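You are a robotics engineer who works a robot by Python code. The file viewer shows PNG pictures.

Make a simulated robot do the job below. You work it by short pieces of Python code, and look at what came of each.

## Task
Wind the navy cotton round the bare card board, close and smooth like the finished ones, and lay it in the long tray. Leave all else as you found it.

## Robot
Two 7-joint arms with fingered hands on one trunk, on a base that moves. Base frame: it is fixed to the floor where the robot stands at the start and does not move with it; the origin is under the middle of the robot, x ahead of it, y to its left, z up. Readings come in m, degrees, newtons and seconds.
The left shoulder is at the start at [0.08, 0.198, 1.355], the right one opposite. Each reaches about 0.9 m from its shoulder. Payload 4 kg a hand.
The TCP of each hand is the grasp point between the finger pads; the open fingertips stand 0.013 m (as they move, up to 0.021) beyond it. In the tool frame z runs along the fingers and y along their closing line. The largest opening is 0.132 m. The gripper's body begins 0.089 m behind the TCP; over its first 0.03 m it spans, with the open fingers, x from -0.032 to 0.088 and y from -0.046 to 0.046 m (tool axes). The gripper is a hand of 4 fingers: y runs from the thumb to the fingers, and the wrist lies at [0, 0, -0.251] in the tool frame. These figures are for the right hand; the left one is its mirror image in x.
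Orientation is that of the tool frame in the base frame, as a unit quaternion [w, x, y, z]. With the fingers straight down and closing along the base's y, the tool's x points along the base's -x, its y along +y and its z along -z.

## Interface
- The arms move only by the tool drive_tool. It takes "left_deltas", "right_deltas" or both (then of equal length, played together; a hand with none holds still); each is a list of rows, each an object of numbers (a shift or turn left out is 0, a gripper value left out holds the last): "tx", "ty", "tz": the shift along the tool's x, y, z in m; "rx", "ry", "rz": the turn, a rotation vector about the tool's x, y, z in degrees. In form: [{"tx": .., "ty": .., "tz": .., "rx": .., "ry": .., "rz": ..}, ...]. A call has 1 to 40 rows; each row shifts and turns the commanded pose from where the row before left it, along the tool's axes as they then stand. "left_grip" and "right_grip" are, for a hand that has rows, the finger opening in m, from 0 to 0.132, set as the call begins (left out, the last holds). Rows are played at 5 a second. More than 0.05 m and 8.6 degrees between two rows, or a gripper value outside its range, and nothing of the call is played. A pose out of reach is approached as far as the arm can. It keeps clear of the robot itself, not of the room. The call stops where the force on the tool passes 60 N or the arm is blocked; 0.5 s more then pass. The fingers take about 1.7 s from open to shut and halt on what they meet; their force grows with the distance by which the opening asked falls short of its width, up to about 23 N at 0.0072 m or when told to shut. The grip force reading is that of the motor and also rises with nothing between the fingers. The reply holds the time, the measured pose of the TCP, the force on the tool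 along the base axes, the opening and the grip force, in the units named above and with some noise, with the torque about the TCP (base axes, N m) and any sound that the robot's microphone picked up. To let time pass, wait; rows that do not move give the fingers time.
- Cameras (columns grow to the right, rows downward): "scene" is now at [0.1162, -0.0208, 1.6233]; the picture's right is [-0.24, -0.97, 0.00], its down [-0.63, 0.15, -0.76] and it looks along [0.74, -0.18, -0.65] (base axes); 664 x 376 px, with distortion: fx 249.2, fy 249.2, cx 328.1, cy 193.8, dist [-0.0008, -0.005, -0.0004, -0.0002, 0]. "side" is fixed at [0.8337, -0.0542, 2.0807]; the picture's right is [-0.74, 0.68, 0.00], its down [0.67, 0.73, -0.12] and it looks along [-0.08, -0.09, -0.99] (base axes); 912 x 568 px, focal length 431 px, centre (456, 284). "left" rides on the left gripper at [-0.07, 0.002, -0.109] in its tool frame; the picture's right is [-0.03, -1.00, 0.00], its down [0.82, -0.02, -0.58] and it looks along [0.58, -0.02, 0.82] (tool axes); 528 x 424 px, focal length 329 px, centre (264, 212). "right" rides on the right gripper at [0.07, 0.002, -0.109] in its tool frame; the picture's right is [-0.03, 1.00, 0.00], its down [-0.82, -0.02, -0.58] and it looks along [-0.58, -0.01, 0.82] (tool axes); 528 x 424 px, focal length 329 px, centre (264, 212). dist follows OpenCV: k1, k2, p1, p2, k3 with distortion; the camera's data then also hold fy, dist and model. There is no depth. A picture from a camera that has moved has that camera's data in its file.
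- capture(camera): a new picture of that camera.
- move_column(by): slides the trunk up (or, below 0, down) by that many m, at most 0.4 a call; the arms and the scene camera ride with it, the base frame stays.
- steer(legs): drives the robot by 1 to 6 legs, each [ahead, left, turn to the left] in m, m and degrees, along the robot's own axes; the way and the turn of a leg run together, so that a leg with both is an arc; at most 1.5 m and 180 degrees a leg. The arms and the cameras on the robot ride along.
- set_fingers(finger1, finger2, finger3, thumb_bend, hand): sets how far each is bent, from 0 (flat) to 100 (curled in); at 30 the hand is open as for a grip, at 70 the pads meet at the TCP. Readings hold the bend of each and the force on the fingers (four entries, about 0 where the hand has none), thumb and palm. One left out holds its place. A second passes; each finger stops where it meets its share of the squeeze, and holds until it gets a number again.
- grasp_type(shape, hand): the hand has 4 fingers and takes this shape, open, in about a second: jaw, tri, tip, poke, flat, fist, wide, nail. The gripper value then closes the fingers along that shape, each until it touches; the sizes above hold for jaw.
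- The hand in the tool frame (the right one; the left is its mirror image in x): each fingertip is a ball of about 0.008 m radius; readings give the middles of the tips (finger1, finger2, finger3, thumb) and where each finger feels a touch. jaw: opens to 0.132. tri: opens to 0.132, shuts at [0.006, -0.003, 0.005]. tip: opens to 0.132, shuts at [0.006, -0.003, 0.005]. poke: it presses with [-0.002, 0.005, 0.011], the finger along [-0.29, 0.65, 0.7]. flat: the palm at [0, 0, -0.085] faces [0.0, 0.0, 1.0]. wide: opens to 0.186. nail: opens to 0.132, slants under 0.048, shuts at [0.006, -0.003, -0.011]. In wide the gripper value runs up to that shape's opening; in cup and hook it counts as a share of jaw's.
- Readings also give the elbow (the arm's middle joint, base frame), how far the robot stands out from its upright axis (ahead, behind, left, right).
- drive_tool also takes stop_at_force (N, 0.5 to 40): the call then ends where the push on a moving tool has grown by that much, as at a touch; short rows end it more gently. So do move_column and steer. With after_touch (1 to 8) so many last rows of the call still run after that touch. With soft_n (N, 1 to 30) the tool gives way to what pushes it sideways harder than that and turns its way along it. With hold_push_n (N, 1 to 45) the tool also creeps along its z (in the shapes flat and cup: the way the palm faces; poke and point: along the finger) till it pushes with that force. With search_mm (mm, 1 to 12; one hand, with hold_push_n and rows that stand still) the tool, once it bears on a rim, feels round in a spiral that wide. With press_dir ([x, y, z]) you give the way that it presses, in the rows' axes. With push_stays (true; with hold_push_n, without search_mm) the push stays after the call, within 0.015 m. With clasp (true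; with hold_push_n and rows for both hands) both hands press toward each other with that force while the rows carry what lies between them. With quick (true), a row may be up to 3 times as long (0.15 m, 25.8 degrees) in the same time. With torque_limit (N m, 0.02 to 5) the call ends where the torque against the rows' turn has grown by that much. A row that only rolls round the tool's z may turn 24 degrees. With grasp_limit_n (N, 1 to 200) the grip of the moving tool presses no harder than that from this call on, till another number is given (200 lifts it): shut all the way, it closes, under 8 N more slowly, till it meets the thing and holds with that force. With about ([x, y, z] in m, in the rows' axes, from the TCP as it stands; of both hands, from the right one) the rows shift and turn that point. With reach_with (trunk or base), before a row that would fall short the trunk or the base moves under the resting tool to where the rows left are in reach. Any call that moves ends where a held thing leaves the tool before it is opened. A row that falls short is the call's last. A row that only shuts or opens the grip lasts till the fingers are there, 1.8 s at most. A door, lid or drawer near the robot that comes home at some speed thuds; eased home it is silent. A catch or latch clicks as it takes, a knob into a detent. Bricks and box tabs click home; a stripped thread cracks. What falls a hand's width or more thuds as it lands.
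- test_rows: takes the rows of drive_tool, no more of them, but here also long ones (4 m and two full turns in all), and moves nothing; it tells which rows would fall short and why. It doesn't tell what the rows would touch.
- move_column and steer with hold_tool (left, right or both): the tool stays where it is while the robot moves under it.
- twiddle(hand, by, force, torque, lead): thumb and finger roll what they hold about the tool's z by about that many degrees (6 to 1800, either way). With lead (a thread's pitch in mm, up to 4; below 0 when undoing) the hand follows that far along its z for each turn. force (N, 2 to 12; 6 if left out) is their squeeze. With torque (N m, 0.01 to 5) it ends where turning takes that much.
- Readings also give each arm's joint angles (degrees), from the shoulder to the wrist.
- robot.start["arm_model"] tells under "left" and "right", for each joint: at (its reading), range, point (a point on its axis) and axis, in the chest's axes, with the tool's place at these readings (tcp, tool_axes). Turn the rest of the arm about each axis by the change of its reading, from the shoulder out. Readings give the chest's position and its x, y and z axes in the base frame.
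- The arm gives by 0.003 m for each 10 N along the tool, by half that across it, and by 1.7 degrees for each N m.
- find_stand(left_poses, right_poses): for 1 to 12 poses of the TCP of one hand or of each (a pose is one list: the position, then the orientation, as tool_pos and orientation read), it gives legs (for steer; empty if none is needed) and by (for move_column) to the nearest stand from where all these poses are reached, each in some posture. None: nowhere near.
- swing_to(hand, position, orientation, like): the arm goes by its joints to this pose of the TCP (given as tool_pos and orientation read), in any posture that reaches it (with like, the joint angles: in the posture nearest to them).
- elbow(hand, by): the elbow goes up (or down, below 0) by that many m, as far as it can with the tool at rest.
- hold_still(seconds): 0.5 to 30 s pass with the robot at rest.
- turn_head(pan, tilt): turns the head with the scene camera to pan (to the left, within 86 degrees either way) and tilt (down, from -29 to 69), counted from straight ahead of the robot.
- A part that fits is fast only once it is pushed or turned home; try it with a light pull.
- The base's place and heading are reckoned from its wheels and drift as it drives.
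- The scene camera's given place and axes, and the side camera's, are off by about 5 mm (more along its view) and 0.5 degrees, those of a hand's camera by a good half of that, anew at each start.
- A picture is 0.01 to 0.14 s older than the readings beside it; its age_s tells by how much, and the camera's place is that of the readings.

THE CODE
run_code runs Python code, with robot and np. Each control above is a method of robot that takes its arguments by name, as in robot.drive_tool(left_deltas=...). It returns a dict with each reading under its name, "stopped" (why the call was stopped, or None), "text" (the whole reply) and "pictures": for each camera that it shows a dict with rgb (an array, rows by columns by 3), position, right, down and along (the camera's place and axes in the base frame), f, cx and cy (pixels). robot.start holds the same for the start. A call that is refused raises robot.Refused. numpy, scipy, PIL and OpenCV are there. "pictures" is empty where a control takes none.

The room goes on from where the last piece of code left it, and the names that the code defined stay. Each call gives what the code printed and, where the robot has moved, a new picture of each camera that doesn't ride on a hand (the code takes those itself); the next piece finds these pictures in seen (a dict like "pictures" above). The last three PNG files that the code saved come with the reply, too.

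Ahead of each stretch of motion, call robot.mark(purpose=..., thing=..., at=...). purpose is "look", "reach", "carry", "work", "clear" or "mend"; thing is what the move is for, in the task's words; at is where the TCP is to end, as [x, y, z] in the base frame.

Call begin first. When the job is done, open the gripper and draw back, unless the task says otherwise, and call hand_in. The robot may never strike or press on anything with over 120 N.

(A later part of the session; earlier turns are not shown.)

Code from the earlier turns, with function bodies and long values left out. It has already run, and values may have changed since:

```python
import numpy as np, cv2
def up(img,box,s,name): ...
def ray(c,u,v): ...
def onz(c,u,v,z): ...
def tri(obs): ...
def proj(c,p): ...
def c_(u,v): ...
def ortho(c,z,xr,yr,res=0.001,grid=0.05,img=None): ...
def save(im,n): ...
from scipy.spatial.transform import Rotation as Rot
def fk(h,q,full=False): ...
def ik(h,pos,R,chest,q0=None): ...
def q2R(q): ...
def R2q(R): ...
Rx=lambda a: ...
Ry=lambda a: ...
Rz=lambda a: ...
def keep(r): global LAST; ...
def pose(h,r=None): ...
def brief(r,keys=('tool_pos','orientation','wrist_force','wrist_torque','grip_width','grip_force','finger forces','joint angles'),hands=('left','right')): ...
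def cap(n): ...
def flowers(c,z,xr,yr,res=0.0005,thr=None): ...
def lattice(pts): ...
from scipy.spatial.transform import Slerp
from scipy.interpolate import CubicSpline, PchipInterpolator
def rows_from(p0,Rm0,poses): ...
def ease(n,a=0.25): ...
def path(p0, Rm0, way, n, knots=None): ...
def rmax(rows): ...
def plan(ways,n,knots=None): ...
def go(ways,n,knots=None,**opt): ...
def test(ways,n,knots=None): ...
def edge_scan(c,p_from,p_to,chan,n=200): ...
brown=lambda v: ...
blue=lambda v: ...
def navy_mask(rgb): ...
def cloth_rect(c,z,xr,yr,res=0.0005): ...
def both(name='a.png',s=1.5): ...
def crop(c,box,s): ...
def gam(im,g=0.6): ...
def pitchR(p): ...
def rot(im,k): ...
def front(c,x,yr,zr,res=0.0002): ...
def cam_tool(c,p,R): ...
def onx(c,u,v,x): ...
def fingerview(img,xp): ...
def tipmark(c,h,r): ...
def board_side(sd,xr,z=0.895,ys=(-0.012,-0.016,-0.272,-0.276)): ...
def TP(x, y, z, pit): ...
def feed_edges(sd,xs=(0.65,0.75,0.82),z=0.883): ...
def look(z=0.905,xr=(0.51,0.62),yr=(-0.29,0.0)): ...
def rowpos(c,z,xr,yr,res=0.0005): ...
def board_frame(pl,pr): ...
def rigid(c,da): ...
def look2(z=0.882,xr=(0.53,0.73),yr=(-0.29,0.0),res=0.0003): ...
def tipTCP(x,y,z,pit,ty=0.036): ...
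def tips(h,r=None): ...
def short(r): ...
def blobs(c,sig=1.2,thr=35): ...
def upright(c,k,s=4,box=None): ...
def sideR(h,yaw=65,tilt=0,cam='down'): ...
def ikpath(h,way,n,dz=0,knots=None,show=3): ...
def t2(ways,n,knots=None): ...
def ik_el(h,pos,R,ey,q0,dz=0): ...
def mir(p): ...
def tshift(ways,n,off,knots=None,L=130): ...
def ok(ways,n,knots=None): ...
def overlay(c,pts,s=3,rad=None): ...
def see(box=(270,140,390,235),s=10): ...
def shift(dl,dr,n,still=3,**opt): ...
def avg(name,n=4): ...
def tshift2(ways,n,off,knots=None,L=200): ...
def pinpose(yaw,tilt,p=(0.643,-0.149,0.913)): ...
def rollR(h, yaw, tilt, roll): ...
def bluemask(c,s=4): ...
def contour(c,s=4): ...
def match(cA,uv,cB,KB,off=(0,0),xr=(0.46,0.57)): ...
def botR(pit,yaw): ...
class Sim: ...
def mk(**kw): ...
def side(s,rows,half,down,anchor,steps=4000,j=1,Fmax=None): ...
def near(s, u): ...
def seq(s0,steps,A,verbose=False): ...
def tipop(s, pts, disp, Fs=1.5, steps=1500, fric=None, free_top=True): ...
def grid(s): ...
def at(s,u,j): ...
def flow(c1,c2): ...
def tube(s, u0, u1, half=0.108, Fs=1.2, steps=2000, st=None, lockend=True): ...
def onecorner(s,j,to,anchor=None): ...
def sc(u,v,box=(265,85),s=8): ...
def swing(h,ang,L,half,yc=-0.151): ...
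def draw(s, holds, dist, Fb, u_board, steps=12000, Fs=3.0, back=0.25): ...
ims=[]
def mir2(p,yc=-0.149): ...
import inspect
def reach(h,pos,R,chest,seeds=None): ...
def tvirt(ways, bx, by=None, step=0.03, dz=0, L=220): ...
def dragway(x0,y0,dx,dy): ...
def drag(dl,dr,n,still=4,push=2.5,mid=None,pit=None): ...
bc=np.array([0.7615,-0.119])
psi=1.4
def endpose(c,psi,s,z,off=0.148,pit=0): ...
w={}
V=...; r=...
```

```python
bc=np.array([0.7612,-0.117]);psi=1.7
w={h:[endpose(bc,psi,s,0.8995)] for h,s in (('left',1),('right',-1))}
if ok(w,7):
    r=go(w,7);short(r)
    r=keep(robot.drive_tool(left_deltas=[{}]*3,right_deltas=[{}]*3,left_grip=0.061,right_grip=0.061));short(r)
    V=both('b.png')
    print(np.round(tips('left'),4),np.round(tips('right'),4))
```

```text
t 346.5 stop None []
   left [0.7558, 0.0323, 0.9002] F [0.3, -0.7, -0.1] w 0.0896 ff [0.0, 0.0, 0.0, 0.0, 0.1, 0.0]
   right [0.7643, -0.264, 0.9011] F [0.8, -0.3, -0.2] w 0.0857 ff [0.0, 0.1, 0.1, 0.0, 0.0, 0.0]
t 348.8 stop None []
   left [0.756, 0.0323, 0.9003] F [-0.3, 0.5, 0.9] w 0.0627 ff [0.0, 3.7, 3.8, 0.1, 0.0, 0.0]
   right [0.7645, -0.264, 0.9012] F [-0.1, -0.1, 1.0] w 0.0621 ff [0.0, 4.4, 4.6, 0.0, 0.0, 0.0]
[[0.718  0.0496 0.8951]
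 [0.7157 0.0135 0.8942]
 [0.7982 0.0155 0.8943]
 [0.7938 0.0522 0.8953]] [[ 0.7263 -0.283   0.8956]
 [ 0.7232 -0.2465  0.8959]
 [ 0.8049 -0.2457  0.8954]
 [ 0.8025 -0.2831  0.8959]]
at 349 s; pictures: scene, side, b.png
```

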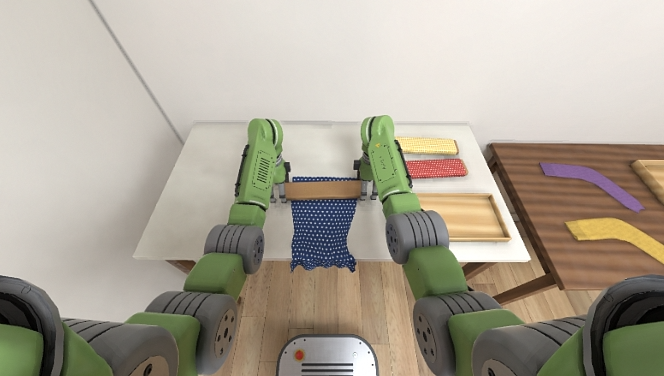

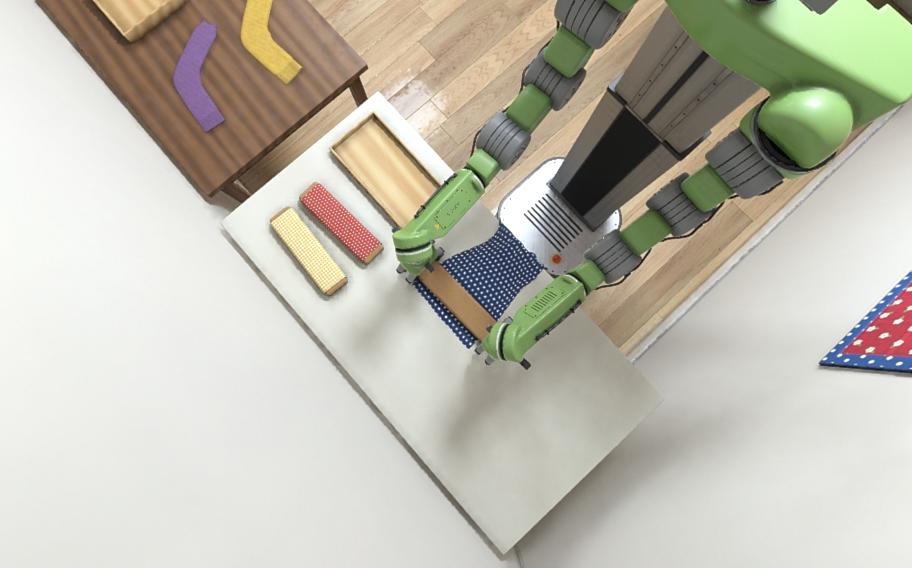

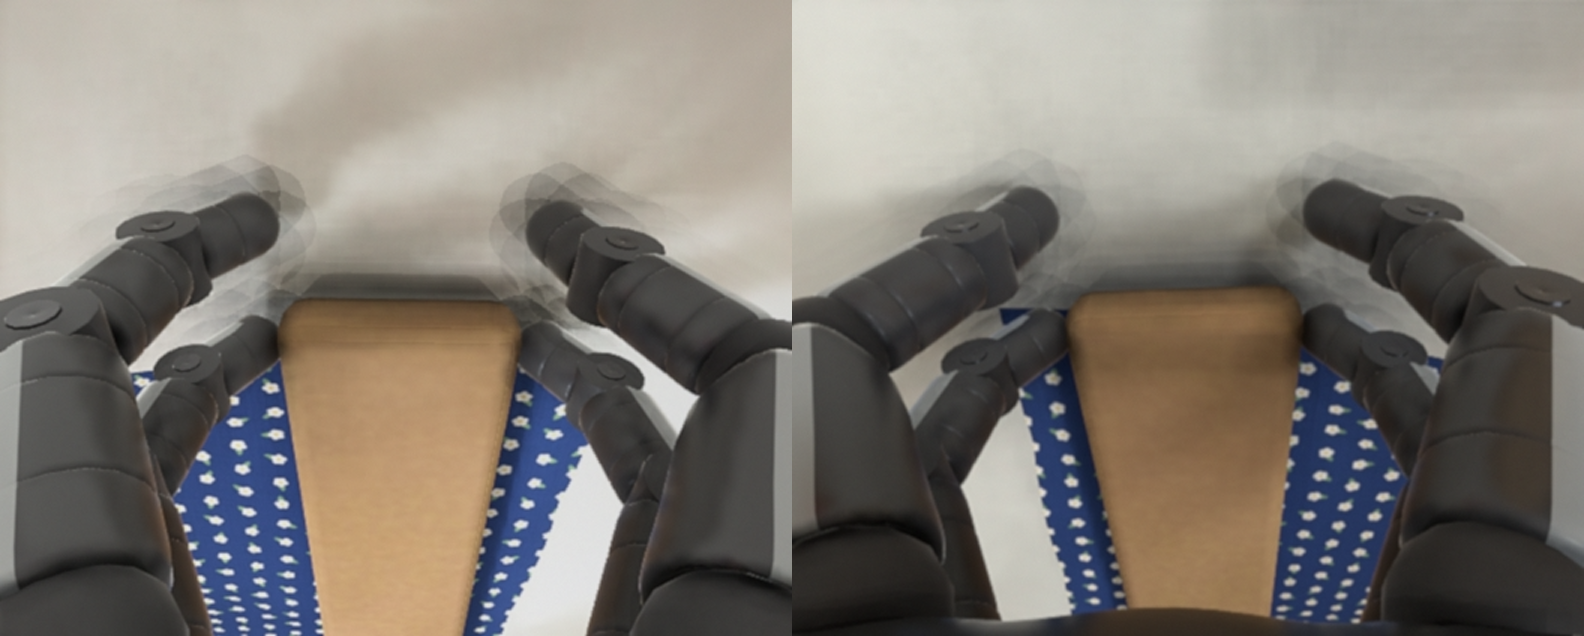

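```python
def rigid(h,c0,c1,dpsi,dz):
    p,R=pose(h);Q=Rz(dpsi);c0=np.array([c0[0],c0[1],0]);c1=np.array([c1[0],c1[1],0])
    return (Q@(p-c0)+c1+[0,0,dz],Q@R)
c0=(0.7603,-0.116);c1=(0.607,-0.116)
w={h:[rigid(h,c0,c0,0,0.010),rigid(h,c0,(0.735,-0.116),-0.5,0.024),rigid(h,c0,(0.635,-0.116),-2.7,0.024),rigid(h,c0,c1,-3.0,0.011),rigid(h,c0,c1,-3.0,0.0)] for h in ('left','right')}
if ok(w,20):
    robot.mark(purpose='carry',thing='card board',at=[0.61,0.032,0.90])
    r=go(w,20);short(r)
    V=look2(0.883,(0.50,0.86),(-0.30,0.06),res=0.0005)
    V['s']=avg('scene');save(gam(ortho(V['s'],0.883,(0.46,0.86),(-0.30,0.05),res=0.0004,grid=0.02)),'c.png')
```

```text
t 353.3 stop None []
   left [0.6101, 0.0316, 0.8998] F [-0.6, 0.0, -0.7] w 0.0616 ff [0.0, 11.8, 11.9, 0.1, 0.0, 0.0]
   right [0.604, -0.2643, 0.9002] F [-0.4, 0.1, 0.0] w 0.0617 ff [0.0, 12.2, 12.2, 0.0, 0.1, 0.1]
at 353 s; pictures: scene, side, b.png, a.png, c.png
```

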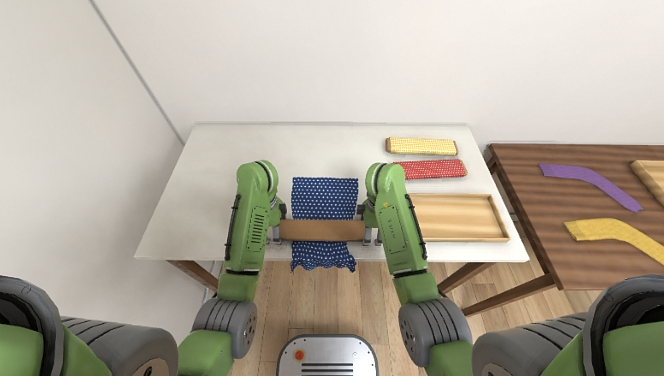

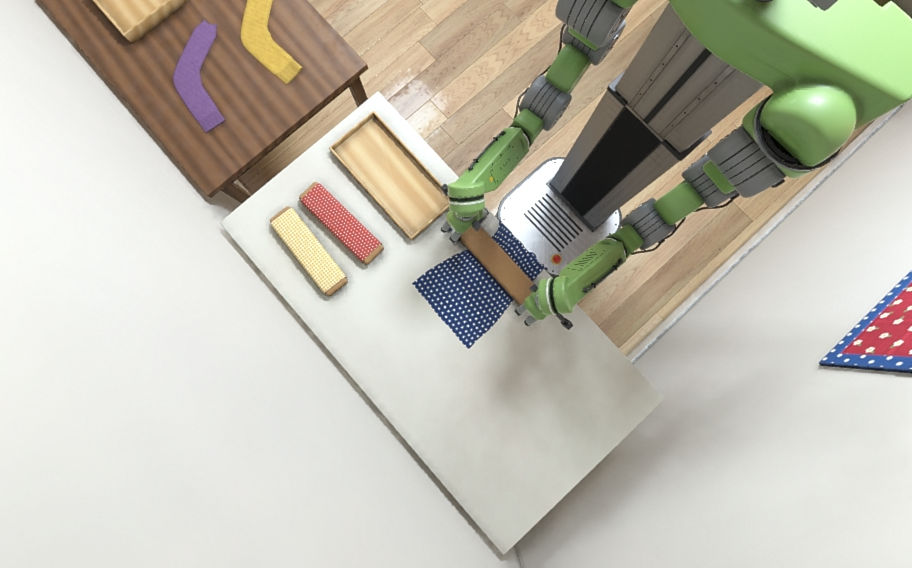

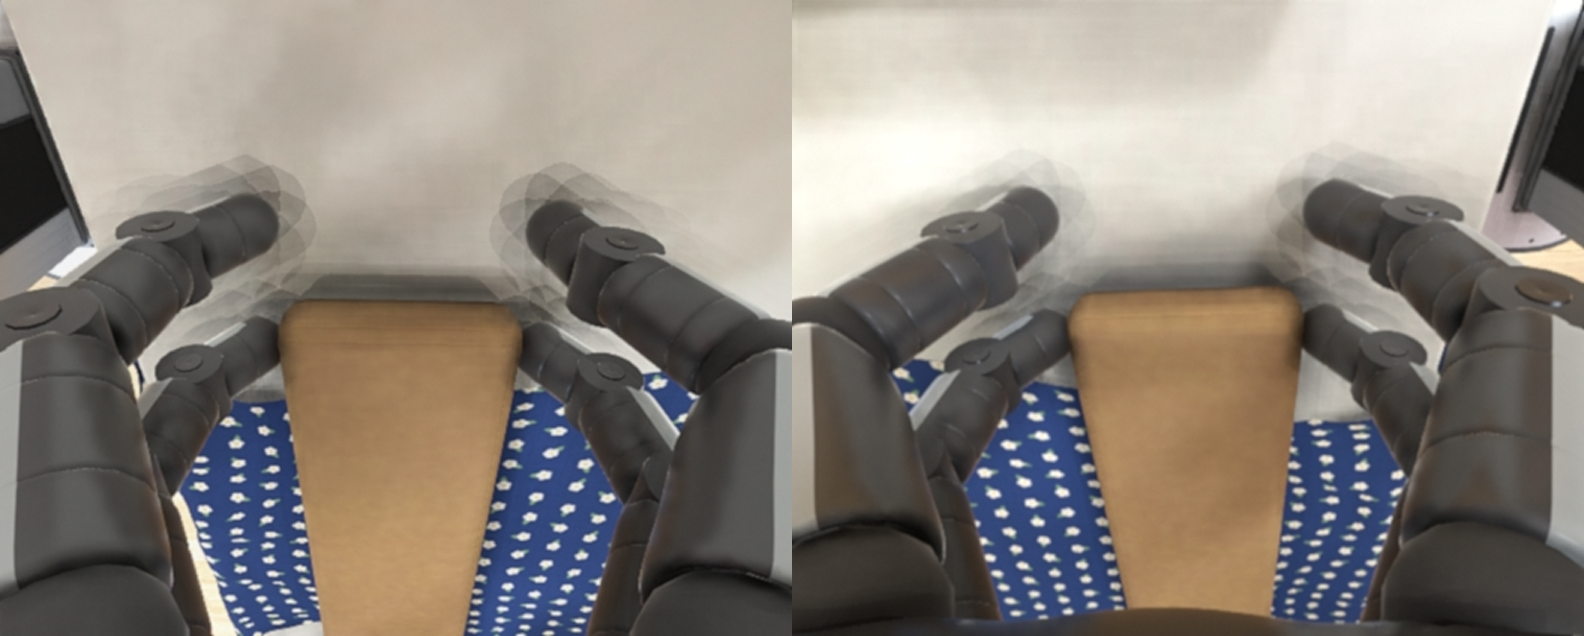

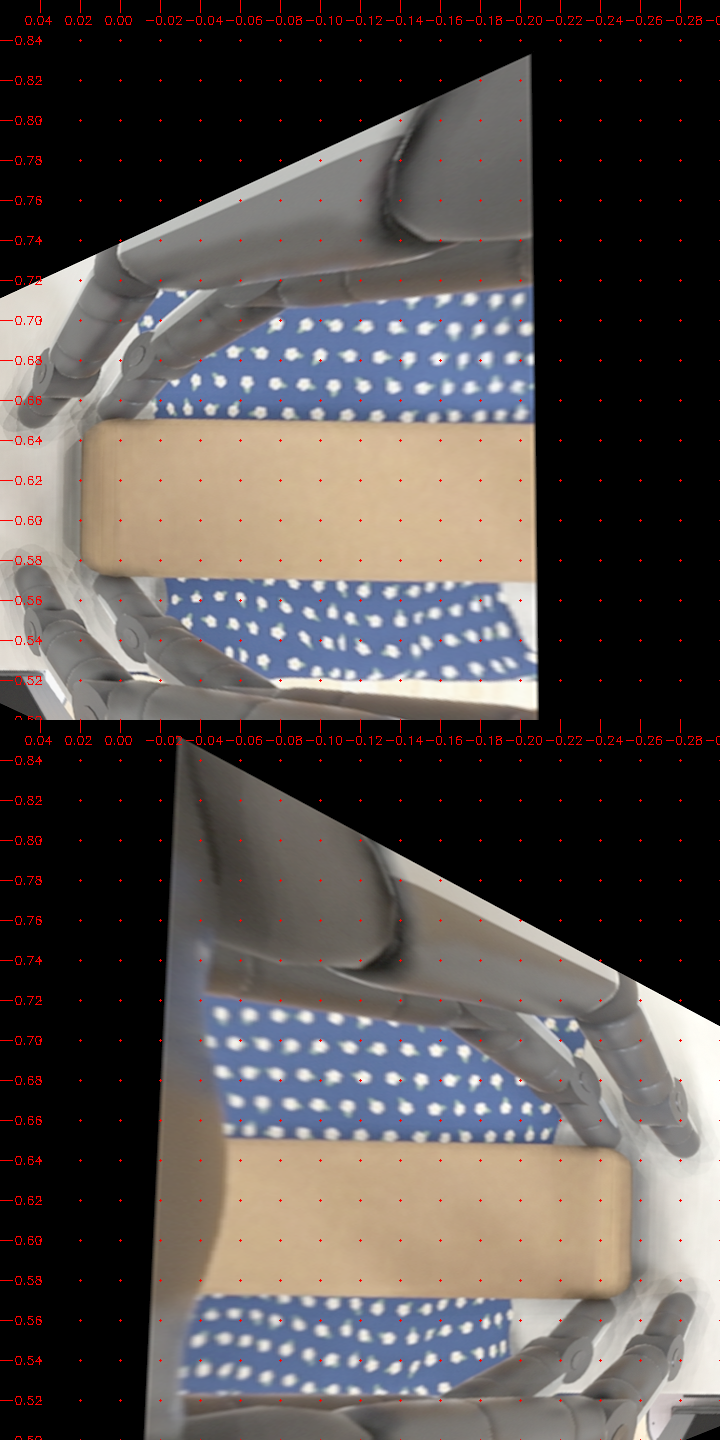

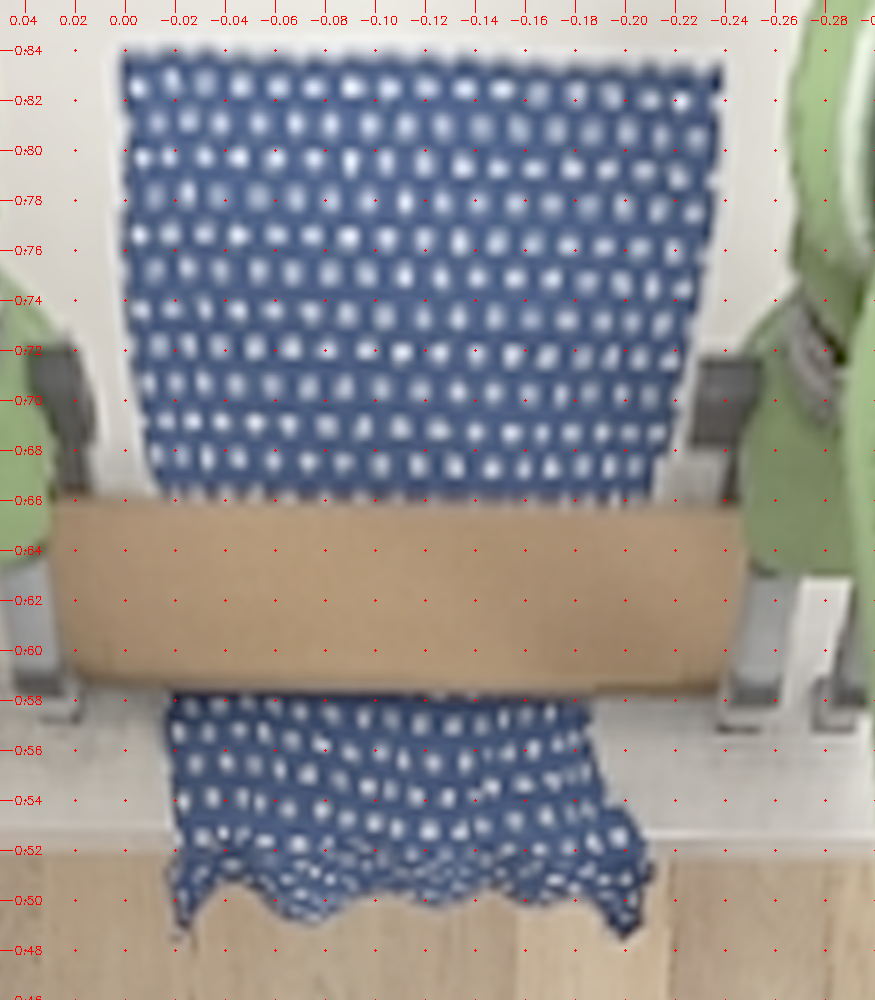

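```python
yc=-0.119
def inR(s,pit,tilt):   # pitch, with the fingers leaning inward by tilt
    R=pitchR(pit)
    for sg in (1,-1):
        Q=R@Ry(sg*tilt)
        if Q[1,2]*s<=1e-9: return Q
def scoopway(s,dy,tilt):
    h='left' if s>0 else 'right';p,R=pose(h)
    return [(p+[0,0,0.045],R),((0.56,yc+s*0.125,0.975),inR(s,-35,tilt*0.5)),((0.495,yc+s*0.085,0.94),inR(s,-75,tilt)),((0.48,yc+s*dy,0.862),inR(s,-90,tilt))]
for dy,tilt in ((0.055,0),(0.055,6),(0.055,10),(0.062,4)):
    W={}
    for h,s in (('left',1),('right',-1)):
        W[h]=scoopway(s,dy,tilt)+[((0.55,yc+s*dy,0.86),inR(s,-90,tilt)),((0.483,yc+s*dy,0.912),inR(s,-90,tilt)),((0.53,yc+s*dy,0.97),inR(s,-60,tilt)),((0.58,yc+s*dy,0.975),inR(s,-30,tilt)),((0.62,yc+s*dy,0.94),inR(s,5,tilt)),((0.655,yc+s*dy,0.915),inR(s,30,tilt)),((0.68,yc+s*dy,0.92),inR(s,30,tilt))]
    print(dy,tilt,ok(W,40))
```

```text
0.055 0 True
0.055 6 True
Traceback (most recent call last):
  File "code124", line 14, in <module>
    print(dy,tilt,ok(W,40))
                  ~~^^^^^^
  File "code67", line 2, in ok
    kw=plan(ways,n,knots);t=robot.test_rows(**kw)['text']
  File "code8", line 30, in plan
    p0,Rm0=pose(h); kw[h+'_deltas']=rows_from(p0,Rm0,path(p0,Rm0,w,n,knots))
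                                                     ~~~~^^^^^^^^^^^^^^^^^^
  File "code8", line 23, in path
    pp=PchipInterpolator(knots,ps)(s);RR=Slerp(knots,Rs)(s).as_matrix()
                                         ~~~~~~~~~~~~~~~^^^
ValueError: Interpolation times must be within the range [0.0, 0.9999999999999999], both inclusive.
at 353 s; pictures: scene, side
```

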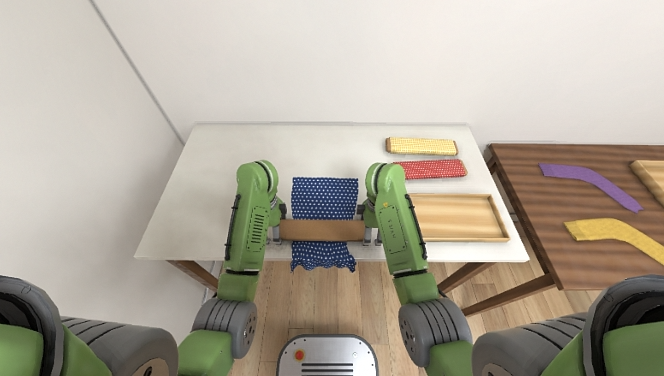

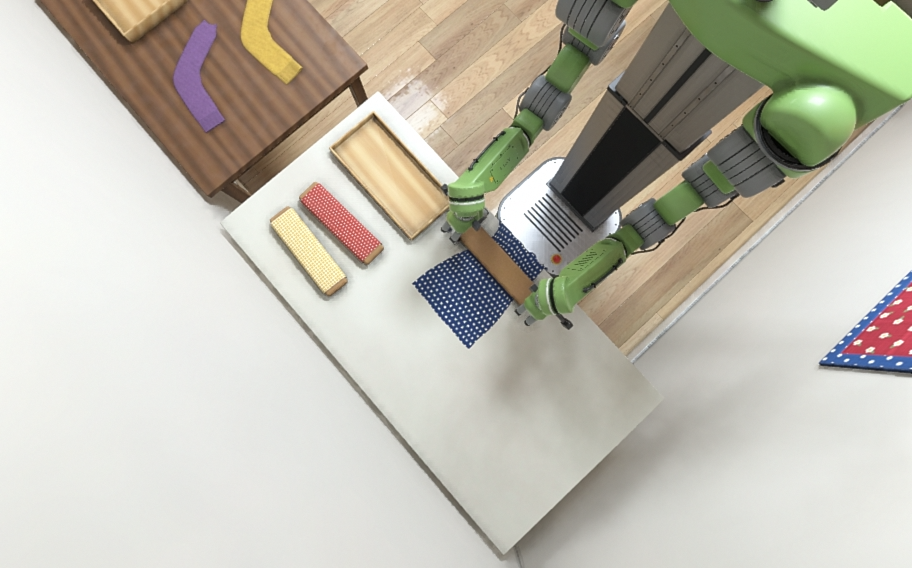

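```python
def path(p0,Rm0,way,n,knots=None):
    ps=np.array([p0]+[w[0] for w in way],float);Rs=Rot.from_matrix(np.array([Rm0]+[w[1] for w in way]))
    if knots is None:
        d=np.linalg.norm(np.diff(ps,axis=0),axis=1)+1e-6
        an=np.array([(Rs[i].inv()*Rs[i+1]).magnitude() for i in range(len(way))])
        d=np.maximum(d,an*0.3); knots=np.r_[0,np.cumsum(d)]/d.sum()
    s=np.clip(ease(n),0,knots[-1])
    pp=PchipInterpolator(knots,ps)(s);RR=Slerp(knots,Rs)(s).as_matrix()
    return list(zip(pp,RR))
W={h:scoopway(s,0.056,0) for h,s in (('left',1),('right',-1))}
print([rmax(v) for v in plan(W,22).values()])
if ok(W,22):
    robot.mark(purpose='clear',thing='card board',at=[0.61,0.032,0.945])
    r=keep(robot.drive_tool(left_deltas=[{}]*2,right_deltas=[{}]*2,left_grip=0.088,right_grip=0.088));short(r)
    robot.mark(purpose='reach',thing='navy cotton',at=[0.48,yc+0.056,0.862])
    W={h:scoopway(s,0.056,0) for h,s in (('left',1),('right',-1))}
    r=go(W,22);brief(r)
    V=both('b.png',1.8);V['s']=avg('scene');V['d']=avg('side')
    save(gam(crop(V['s'],(270,200,390,300),10)),'c.png')
    print(np.round(tips('left'),4),np.round(tips('right'),4))
```

```text
[(np.float64(0.022138532405468345), np.float64(5.763688846411303)), (np.float64(0.022089883363487956), np.float64(5.740912985656257))]
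t 355.3 stop None []
   left [0.6101, 0.0315, 0.8999] F [-0.4, 0.4, -0.3] w 0.0861 ff [0.0, 0.0, 0.1, 0.1, 0.1, 0.0]
   right [0.6041, -0.2644, 0.9003] F [0.1, 0.0, -0.4] w 0.0858 ff [0.0, 0.0, 0.1, 0.1, 0.0, 0.0]
t 360.8 stopped None base [0.1483, -0.1264, -0.2] chest [0.1482, -0.1293, 1.3529] out [0.349, 0.275, 0.386, 0.365]
  left {'tool_pos': [0.4813, -0.0612, 0.8631], 'orientation': [0.502, -0.496, 0.503, -0.498], 'wrist_force': [0.4, -0.4, -0.1], 'wrist_torque': [0.03, -0.03, 0.0], 'grip_width': 0.0862, 'grip_force': 0.0, 'finger forces': [0.0, 0.0, 0.0, 0.0, 0.0, 0.0], 'joint angles': [-89.3, -28.7, 2.3, 88.1, 54.8, 108.5, 82.8]}
  right {'tool_pos': [0.4804, -0.1759, 0.8609], 'orientation': [0.502, -0.498, 0.506, -0.495], 'wrist_force': [-0.1, 0.6, 0.3], 'wrist_torque': [0.0, 0.0, 0.02], 'grip_width': 0.0862, 'grip_force': 0.1, 'finger forces': [0.0, 0.0, 0.0, 0.0, 0.1, 0.1], 'joint angles': [-89.8, -29.8, 11.1, 81.0, 55.0, 109.0, 83.5]}
[[ 0.4861 -0.0422  0.8113]
 [ 0.4873 -0.0792  0.8128]
 [ 0.4873 -0.0795  0.915 ]
 [ 0.4866 -0.0431  0.9156]] [[ 0.4849 -0.1935  0.8098]
 [ 0.4864 -0.158   0.8087]
 [ 0.4869 -0.1587  0.9118]
 [ 0.4849 -0.1956  0.9126]]
at 361 s; pictures: scene, side, b.png, c.png
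```

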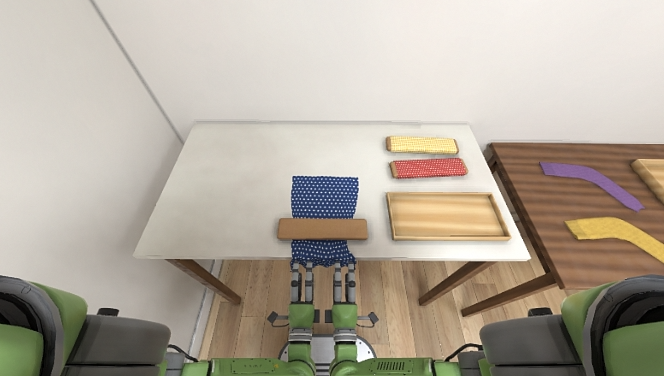

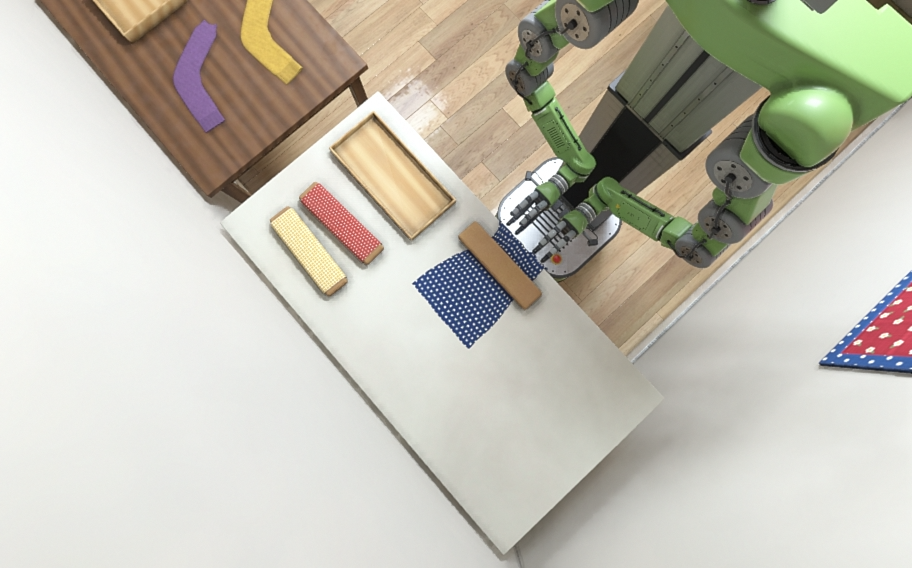

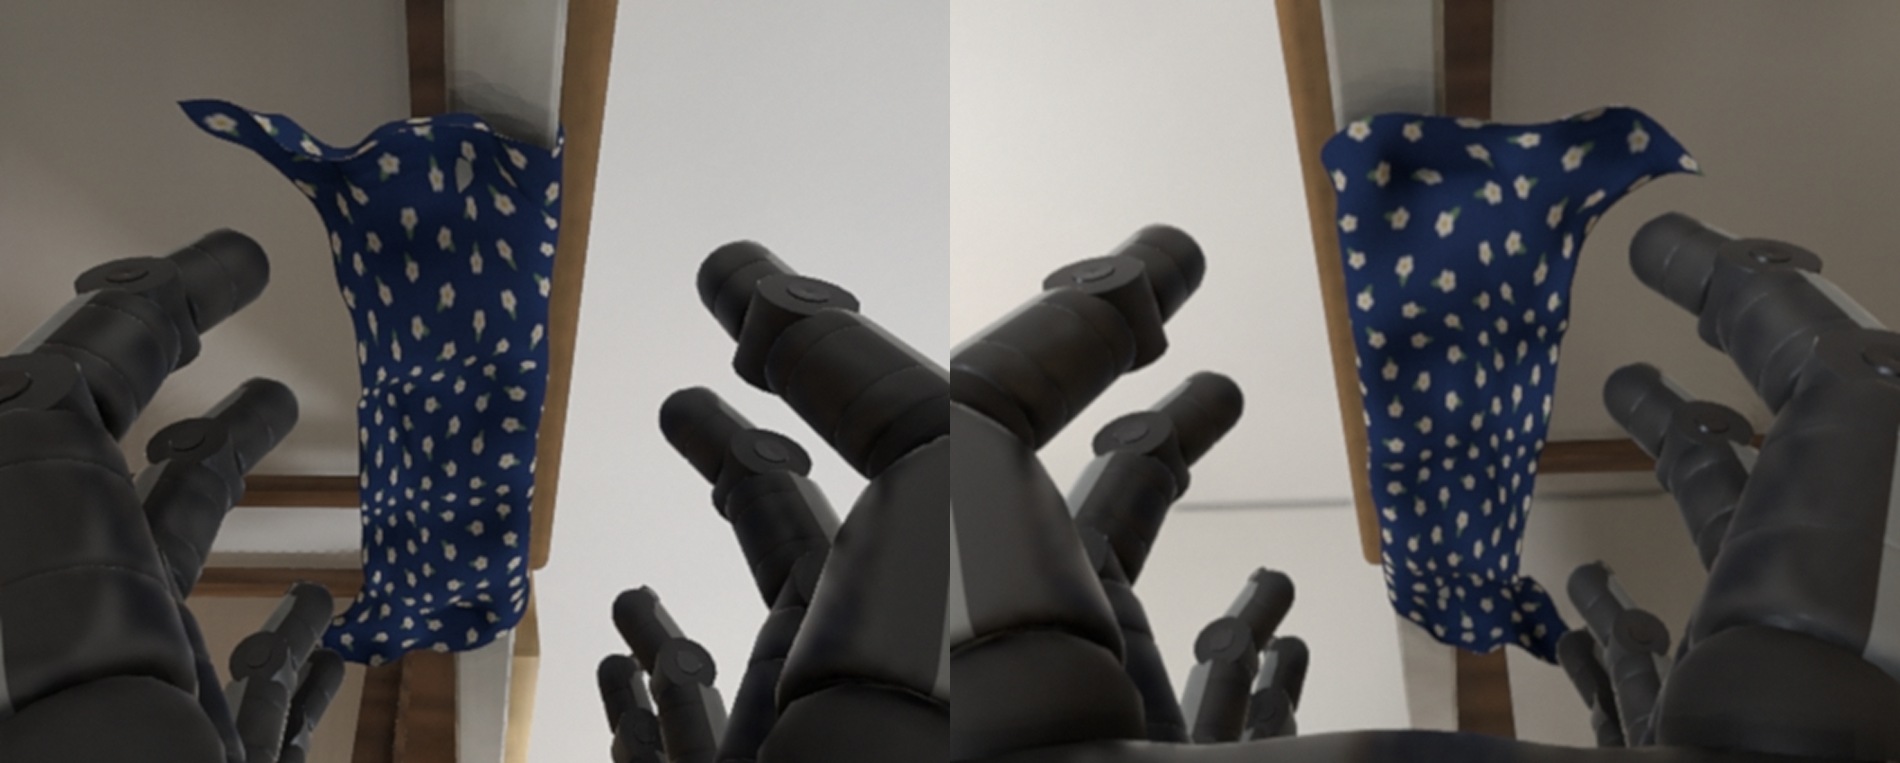

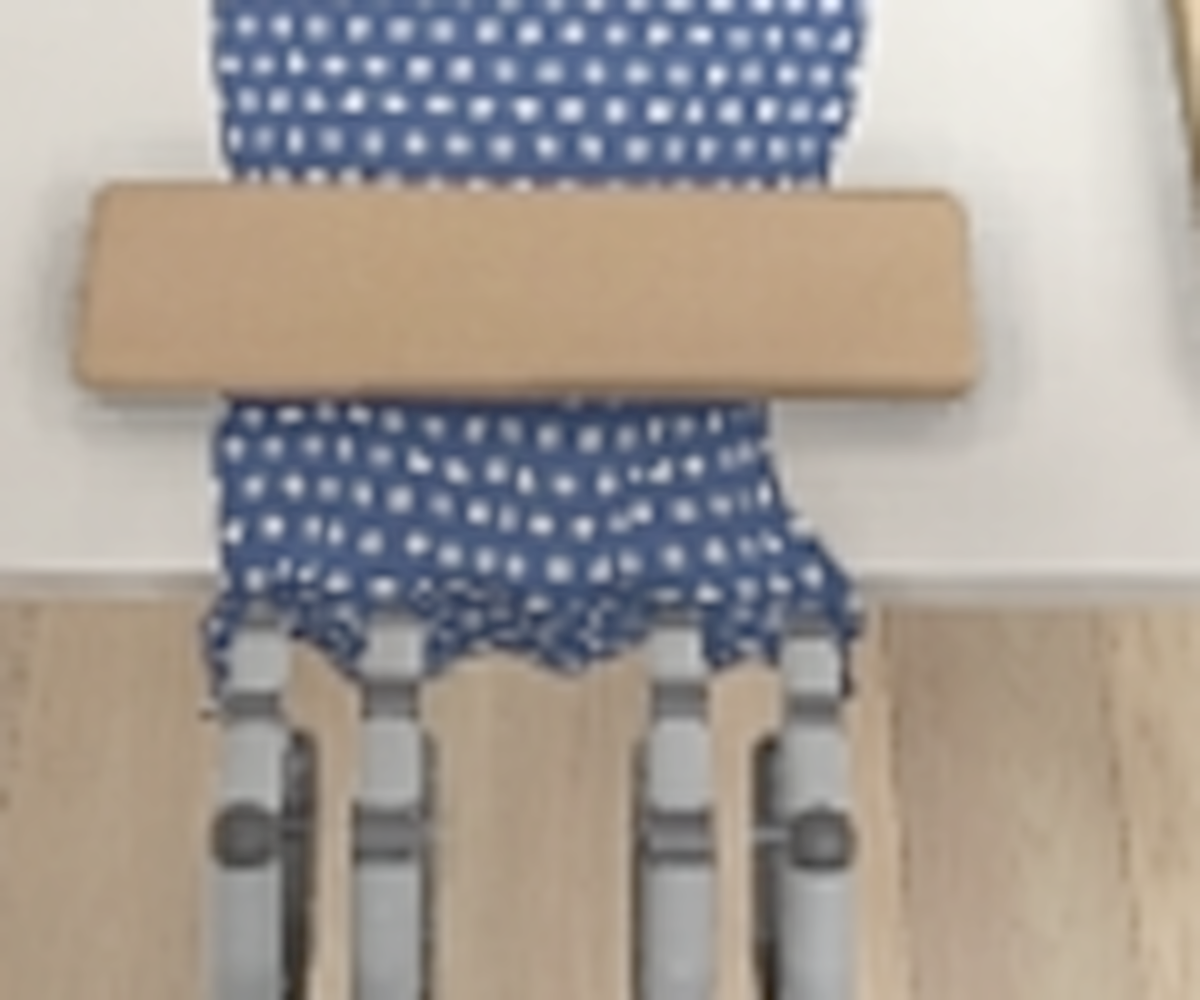

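```python
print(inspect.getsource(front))
ims=[gam(front(V[k],0.522,(-0.25,0.01),(0.78,0.90),res=0.0002,grid=0.01)) for k in 'lr']
save(np.vstack(ims),'a.png')
```

```text
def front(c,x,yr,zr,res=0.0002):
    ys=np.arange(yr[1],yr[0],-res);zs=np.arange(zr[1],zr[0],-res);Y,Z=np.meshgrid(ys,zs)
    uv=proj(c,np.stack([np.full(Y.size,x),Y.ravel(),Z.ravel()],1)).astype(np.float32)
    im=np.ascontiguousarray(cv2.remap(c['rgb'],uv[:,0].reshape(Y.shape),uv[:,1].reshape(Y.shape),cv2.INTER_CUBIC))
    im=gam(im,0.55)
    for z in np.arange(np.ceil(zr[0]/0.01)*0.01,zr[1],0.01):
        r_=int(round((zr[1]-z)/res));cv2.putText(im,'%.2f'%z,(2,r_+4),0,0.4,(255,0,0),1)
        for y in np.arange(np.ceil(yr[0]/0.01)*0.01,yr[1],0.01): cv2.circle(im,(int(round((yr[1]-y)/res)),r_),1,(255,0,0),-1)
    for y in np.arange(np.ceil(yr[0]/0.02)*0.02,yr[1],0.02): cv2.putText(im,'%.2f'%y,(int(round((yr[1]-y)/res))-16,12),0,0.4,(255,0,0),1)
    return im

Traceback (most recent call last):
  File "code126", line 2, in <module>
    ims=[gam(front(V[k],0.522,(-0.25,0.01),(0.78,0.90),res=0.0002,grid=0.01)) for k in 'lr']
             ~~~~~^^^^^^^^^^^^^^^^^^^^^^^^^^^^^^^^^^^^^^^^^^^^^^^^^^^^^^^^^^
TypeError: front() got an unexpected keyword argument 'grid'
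at 361 s; pictures: none, as the robot has not moved
```

```python
ims=[front(V[k],0.521,(-0.25,0.01),(0.78,0.90)) for k in 'lr']
save(np.vstack(ims),'a.png')
```

```text
at 361 s; pictures: a.png
```

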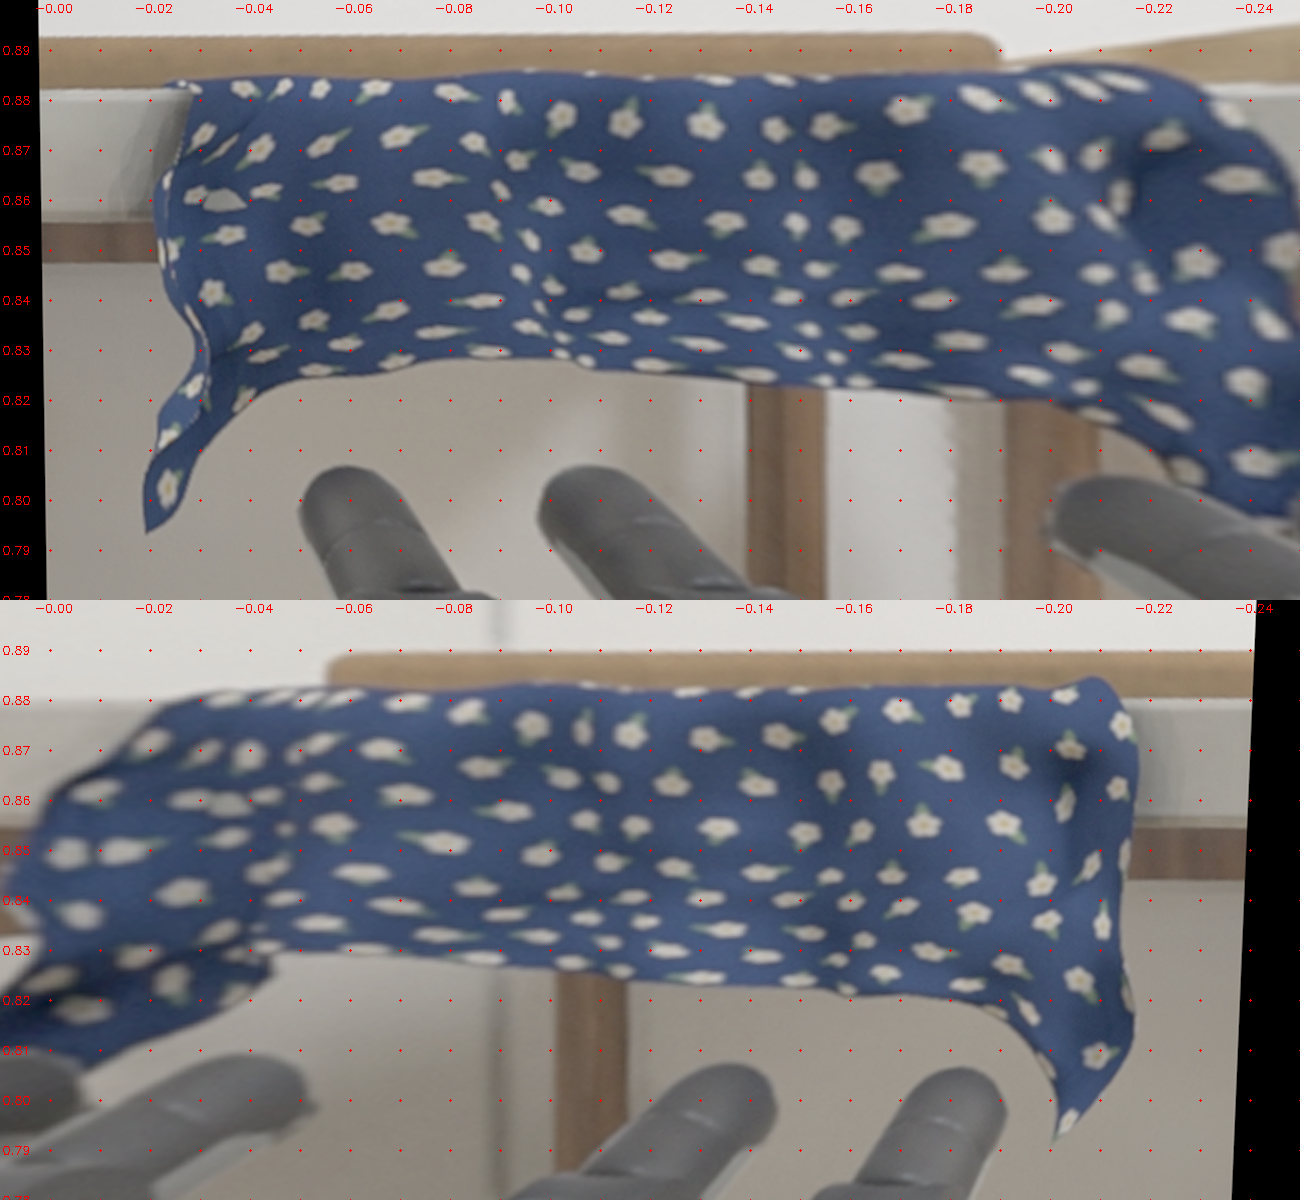

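```python
tp=[(0.505,0.804),(0.5265,0.803),(0.547,0.809),(0.546,0.825),(0.531,0.838),(0.513,0.8435),(0.499,0.854),(0.489,0.860)]
W={}
for h,y,dz in (('left',-0.0595,0.0),('right',-0.1705,-0.004)):
    W[h]=[((x-0.005,y,z+0.051+dz*(1 if i<6 else 0.3)),pitchR(-90)) for i,(x,z) in enumerate(tp)]
if ok(W,22):
    robot.mark(purpose='reach',thing='navy cotton',at=[0.484,-0.0595,0.911])
    r=go(W,22);short(r)
    V=both('b.png',1.8);V['s']=avg('scene');V['d']=avg('side')
    save(gam(crop(V['s'],(270,200,390,300),10)),'c.png')
    print(np.round(tips('left'),4),np.round(tips('right'),4))
```

```text
t 365.6 stop None []
   left [0.4834, -0.0603, 0.9099] F [1.0, -0.5, 0.1] w 0.0862 ff [0.0, 0.0, 0.0, 0.1, 0.0, 0.1]
   right [0.4859, -0.1706, 0.9098] F [0.0, 0.2, -0.8] w 0.0862 ff [0.1, 0.0, 0.1, 0.0, 0.1, 0.0]
[[ 0.4879 -0.0412  0.8581]
 [ 0.4894 -0.0782  0.8596]
 [ 0.4897 -0.0786  0.9618]
 [ 0.4887 -0.0422  0.9624]] [[ 0.4911 -0.1886  0.8589]
 [ 0.4925 -0.1531  0.8576]
 [ 0.4917 -0.153   0.9607]
 [ 0.4898 -0.1899  0.9617]]
at 366 s; pictures: scene, side, b.png, c.png
```

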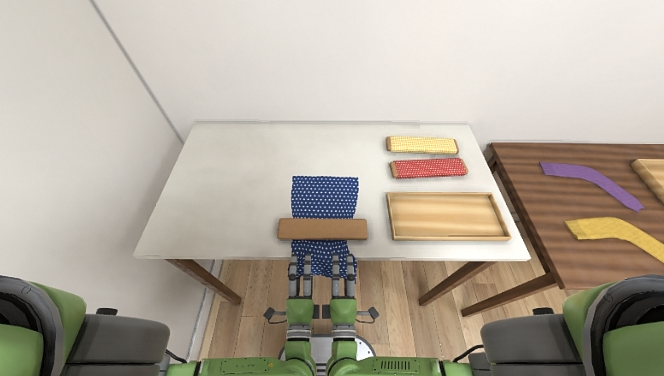

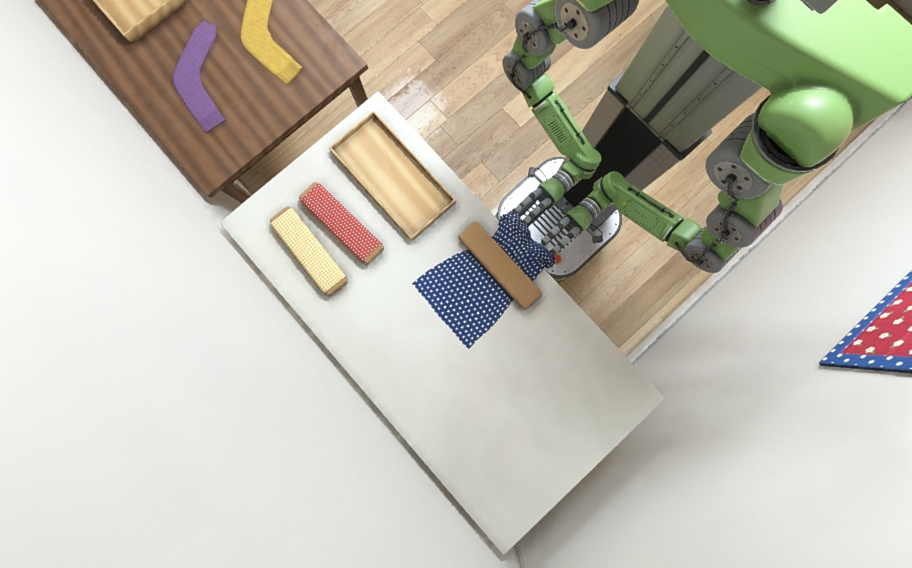

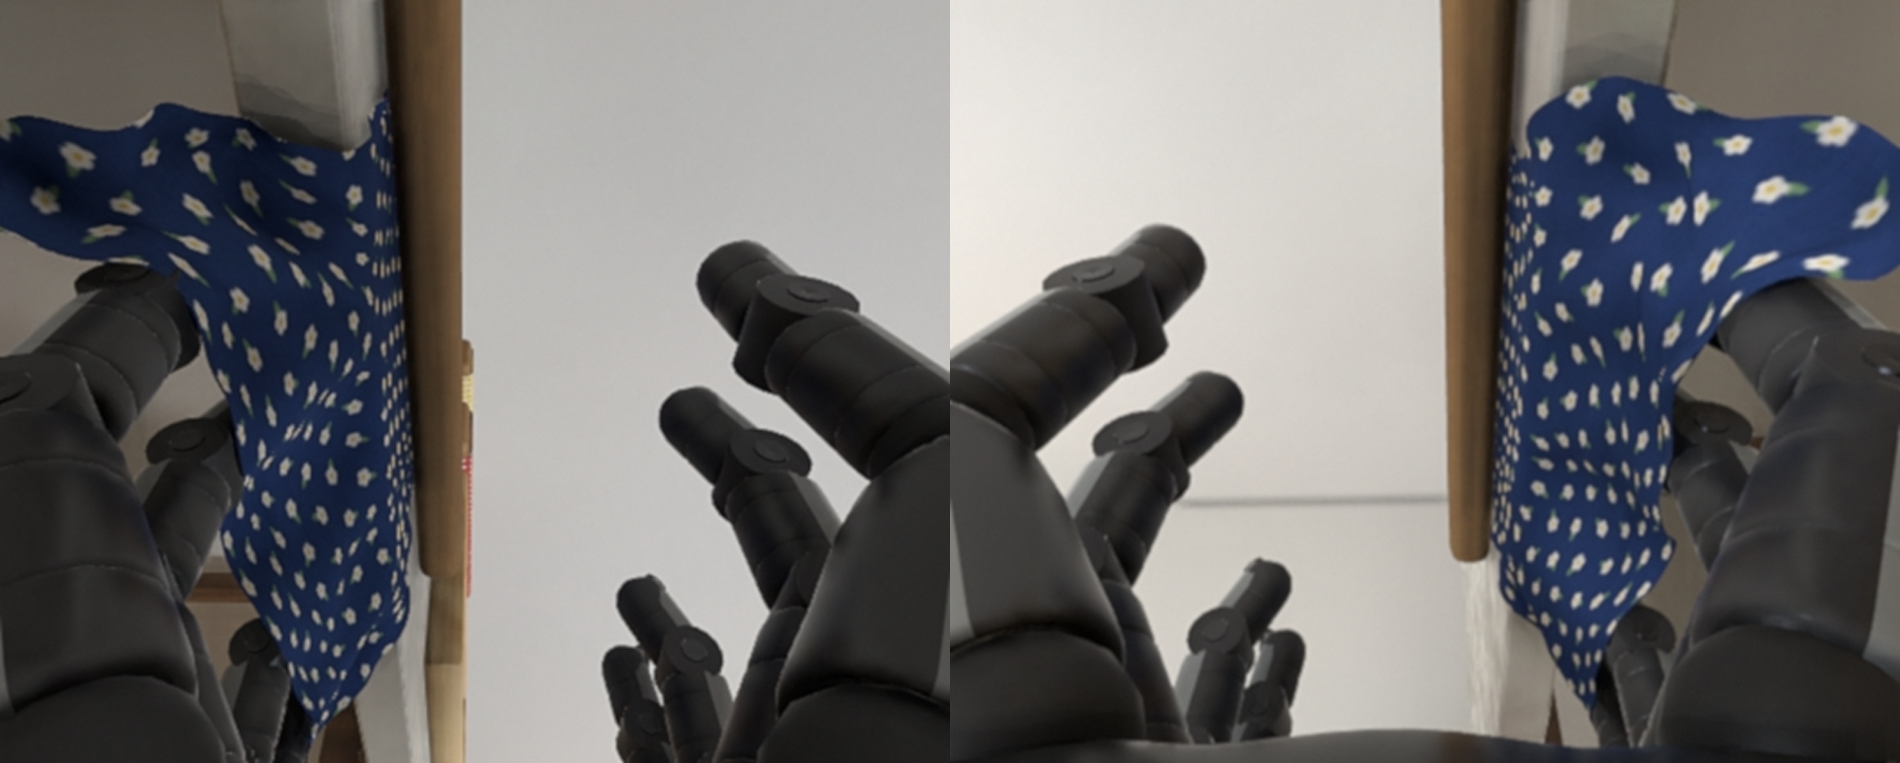

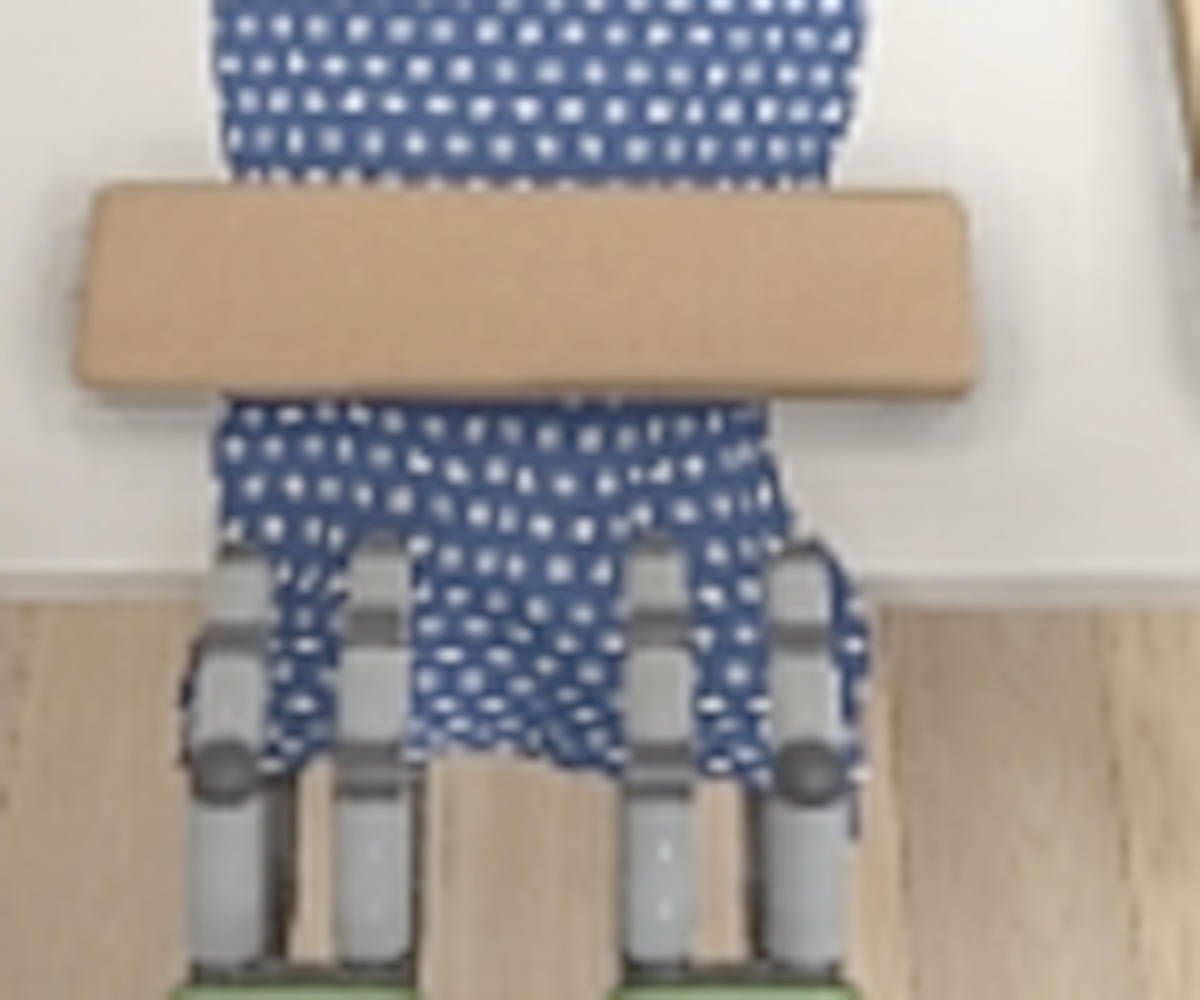

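```python
r=keep(robot.drive_tool(left_deltas=[{}]*3,right_deltas=[{}]*3,left_grip=0.0,right_grip=0.0));short(r)
V=both('b.png',1.8);V['s']=avg('scene');V['d']=avg('side')
save(gam(crop(V['s'],(270,200,390,300),10)),'c.png')
save(gam(ortho(V['d'],0.895,(0.42,0.70),(-0.30,0.05),res=0.0004,grid=0.02)),'a.png')
print(np.round(tips('left'),4),np.round(tips('right'),4))
```

```text
t 369.7 stop None []
   left [0.4835, -0.0604, 0.9098] F [-1.2, -1.1, -0.6] w 0.0 ff [0.0, 0.1, 0.0, 0.0, 0.0, 0.0]
   right [0.4861, -0.1706, 0.9098] F [0.9, 0.5, 0.6] w 0.0 ff [0.0, 0.1, 0.1, 0.1, 0.0, 0.0]
[[ 0.4908 -0.0421  0.904 ]
 [ 0.4907 -0.0783  0.9027]
 [ 0.4906 -0.0785  0.9165]
 [ 0.4891 -0.0424  0.9192]] [[ 0.4931 -0.1891  0.9021]
 [ 0.4926 -0.1523  0.9019]
 [ 0.4939 -0.152   0.9159]
 [ 0.4914 -0.1896  0.9157]]
at 372 s; pictures: scene, side, b.png, c.png, a.png
```

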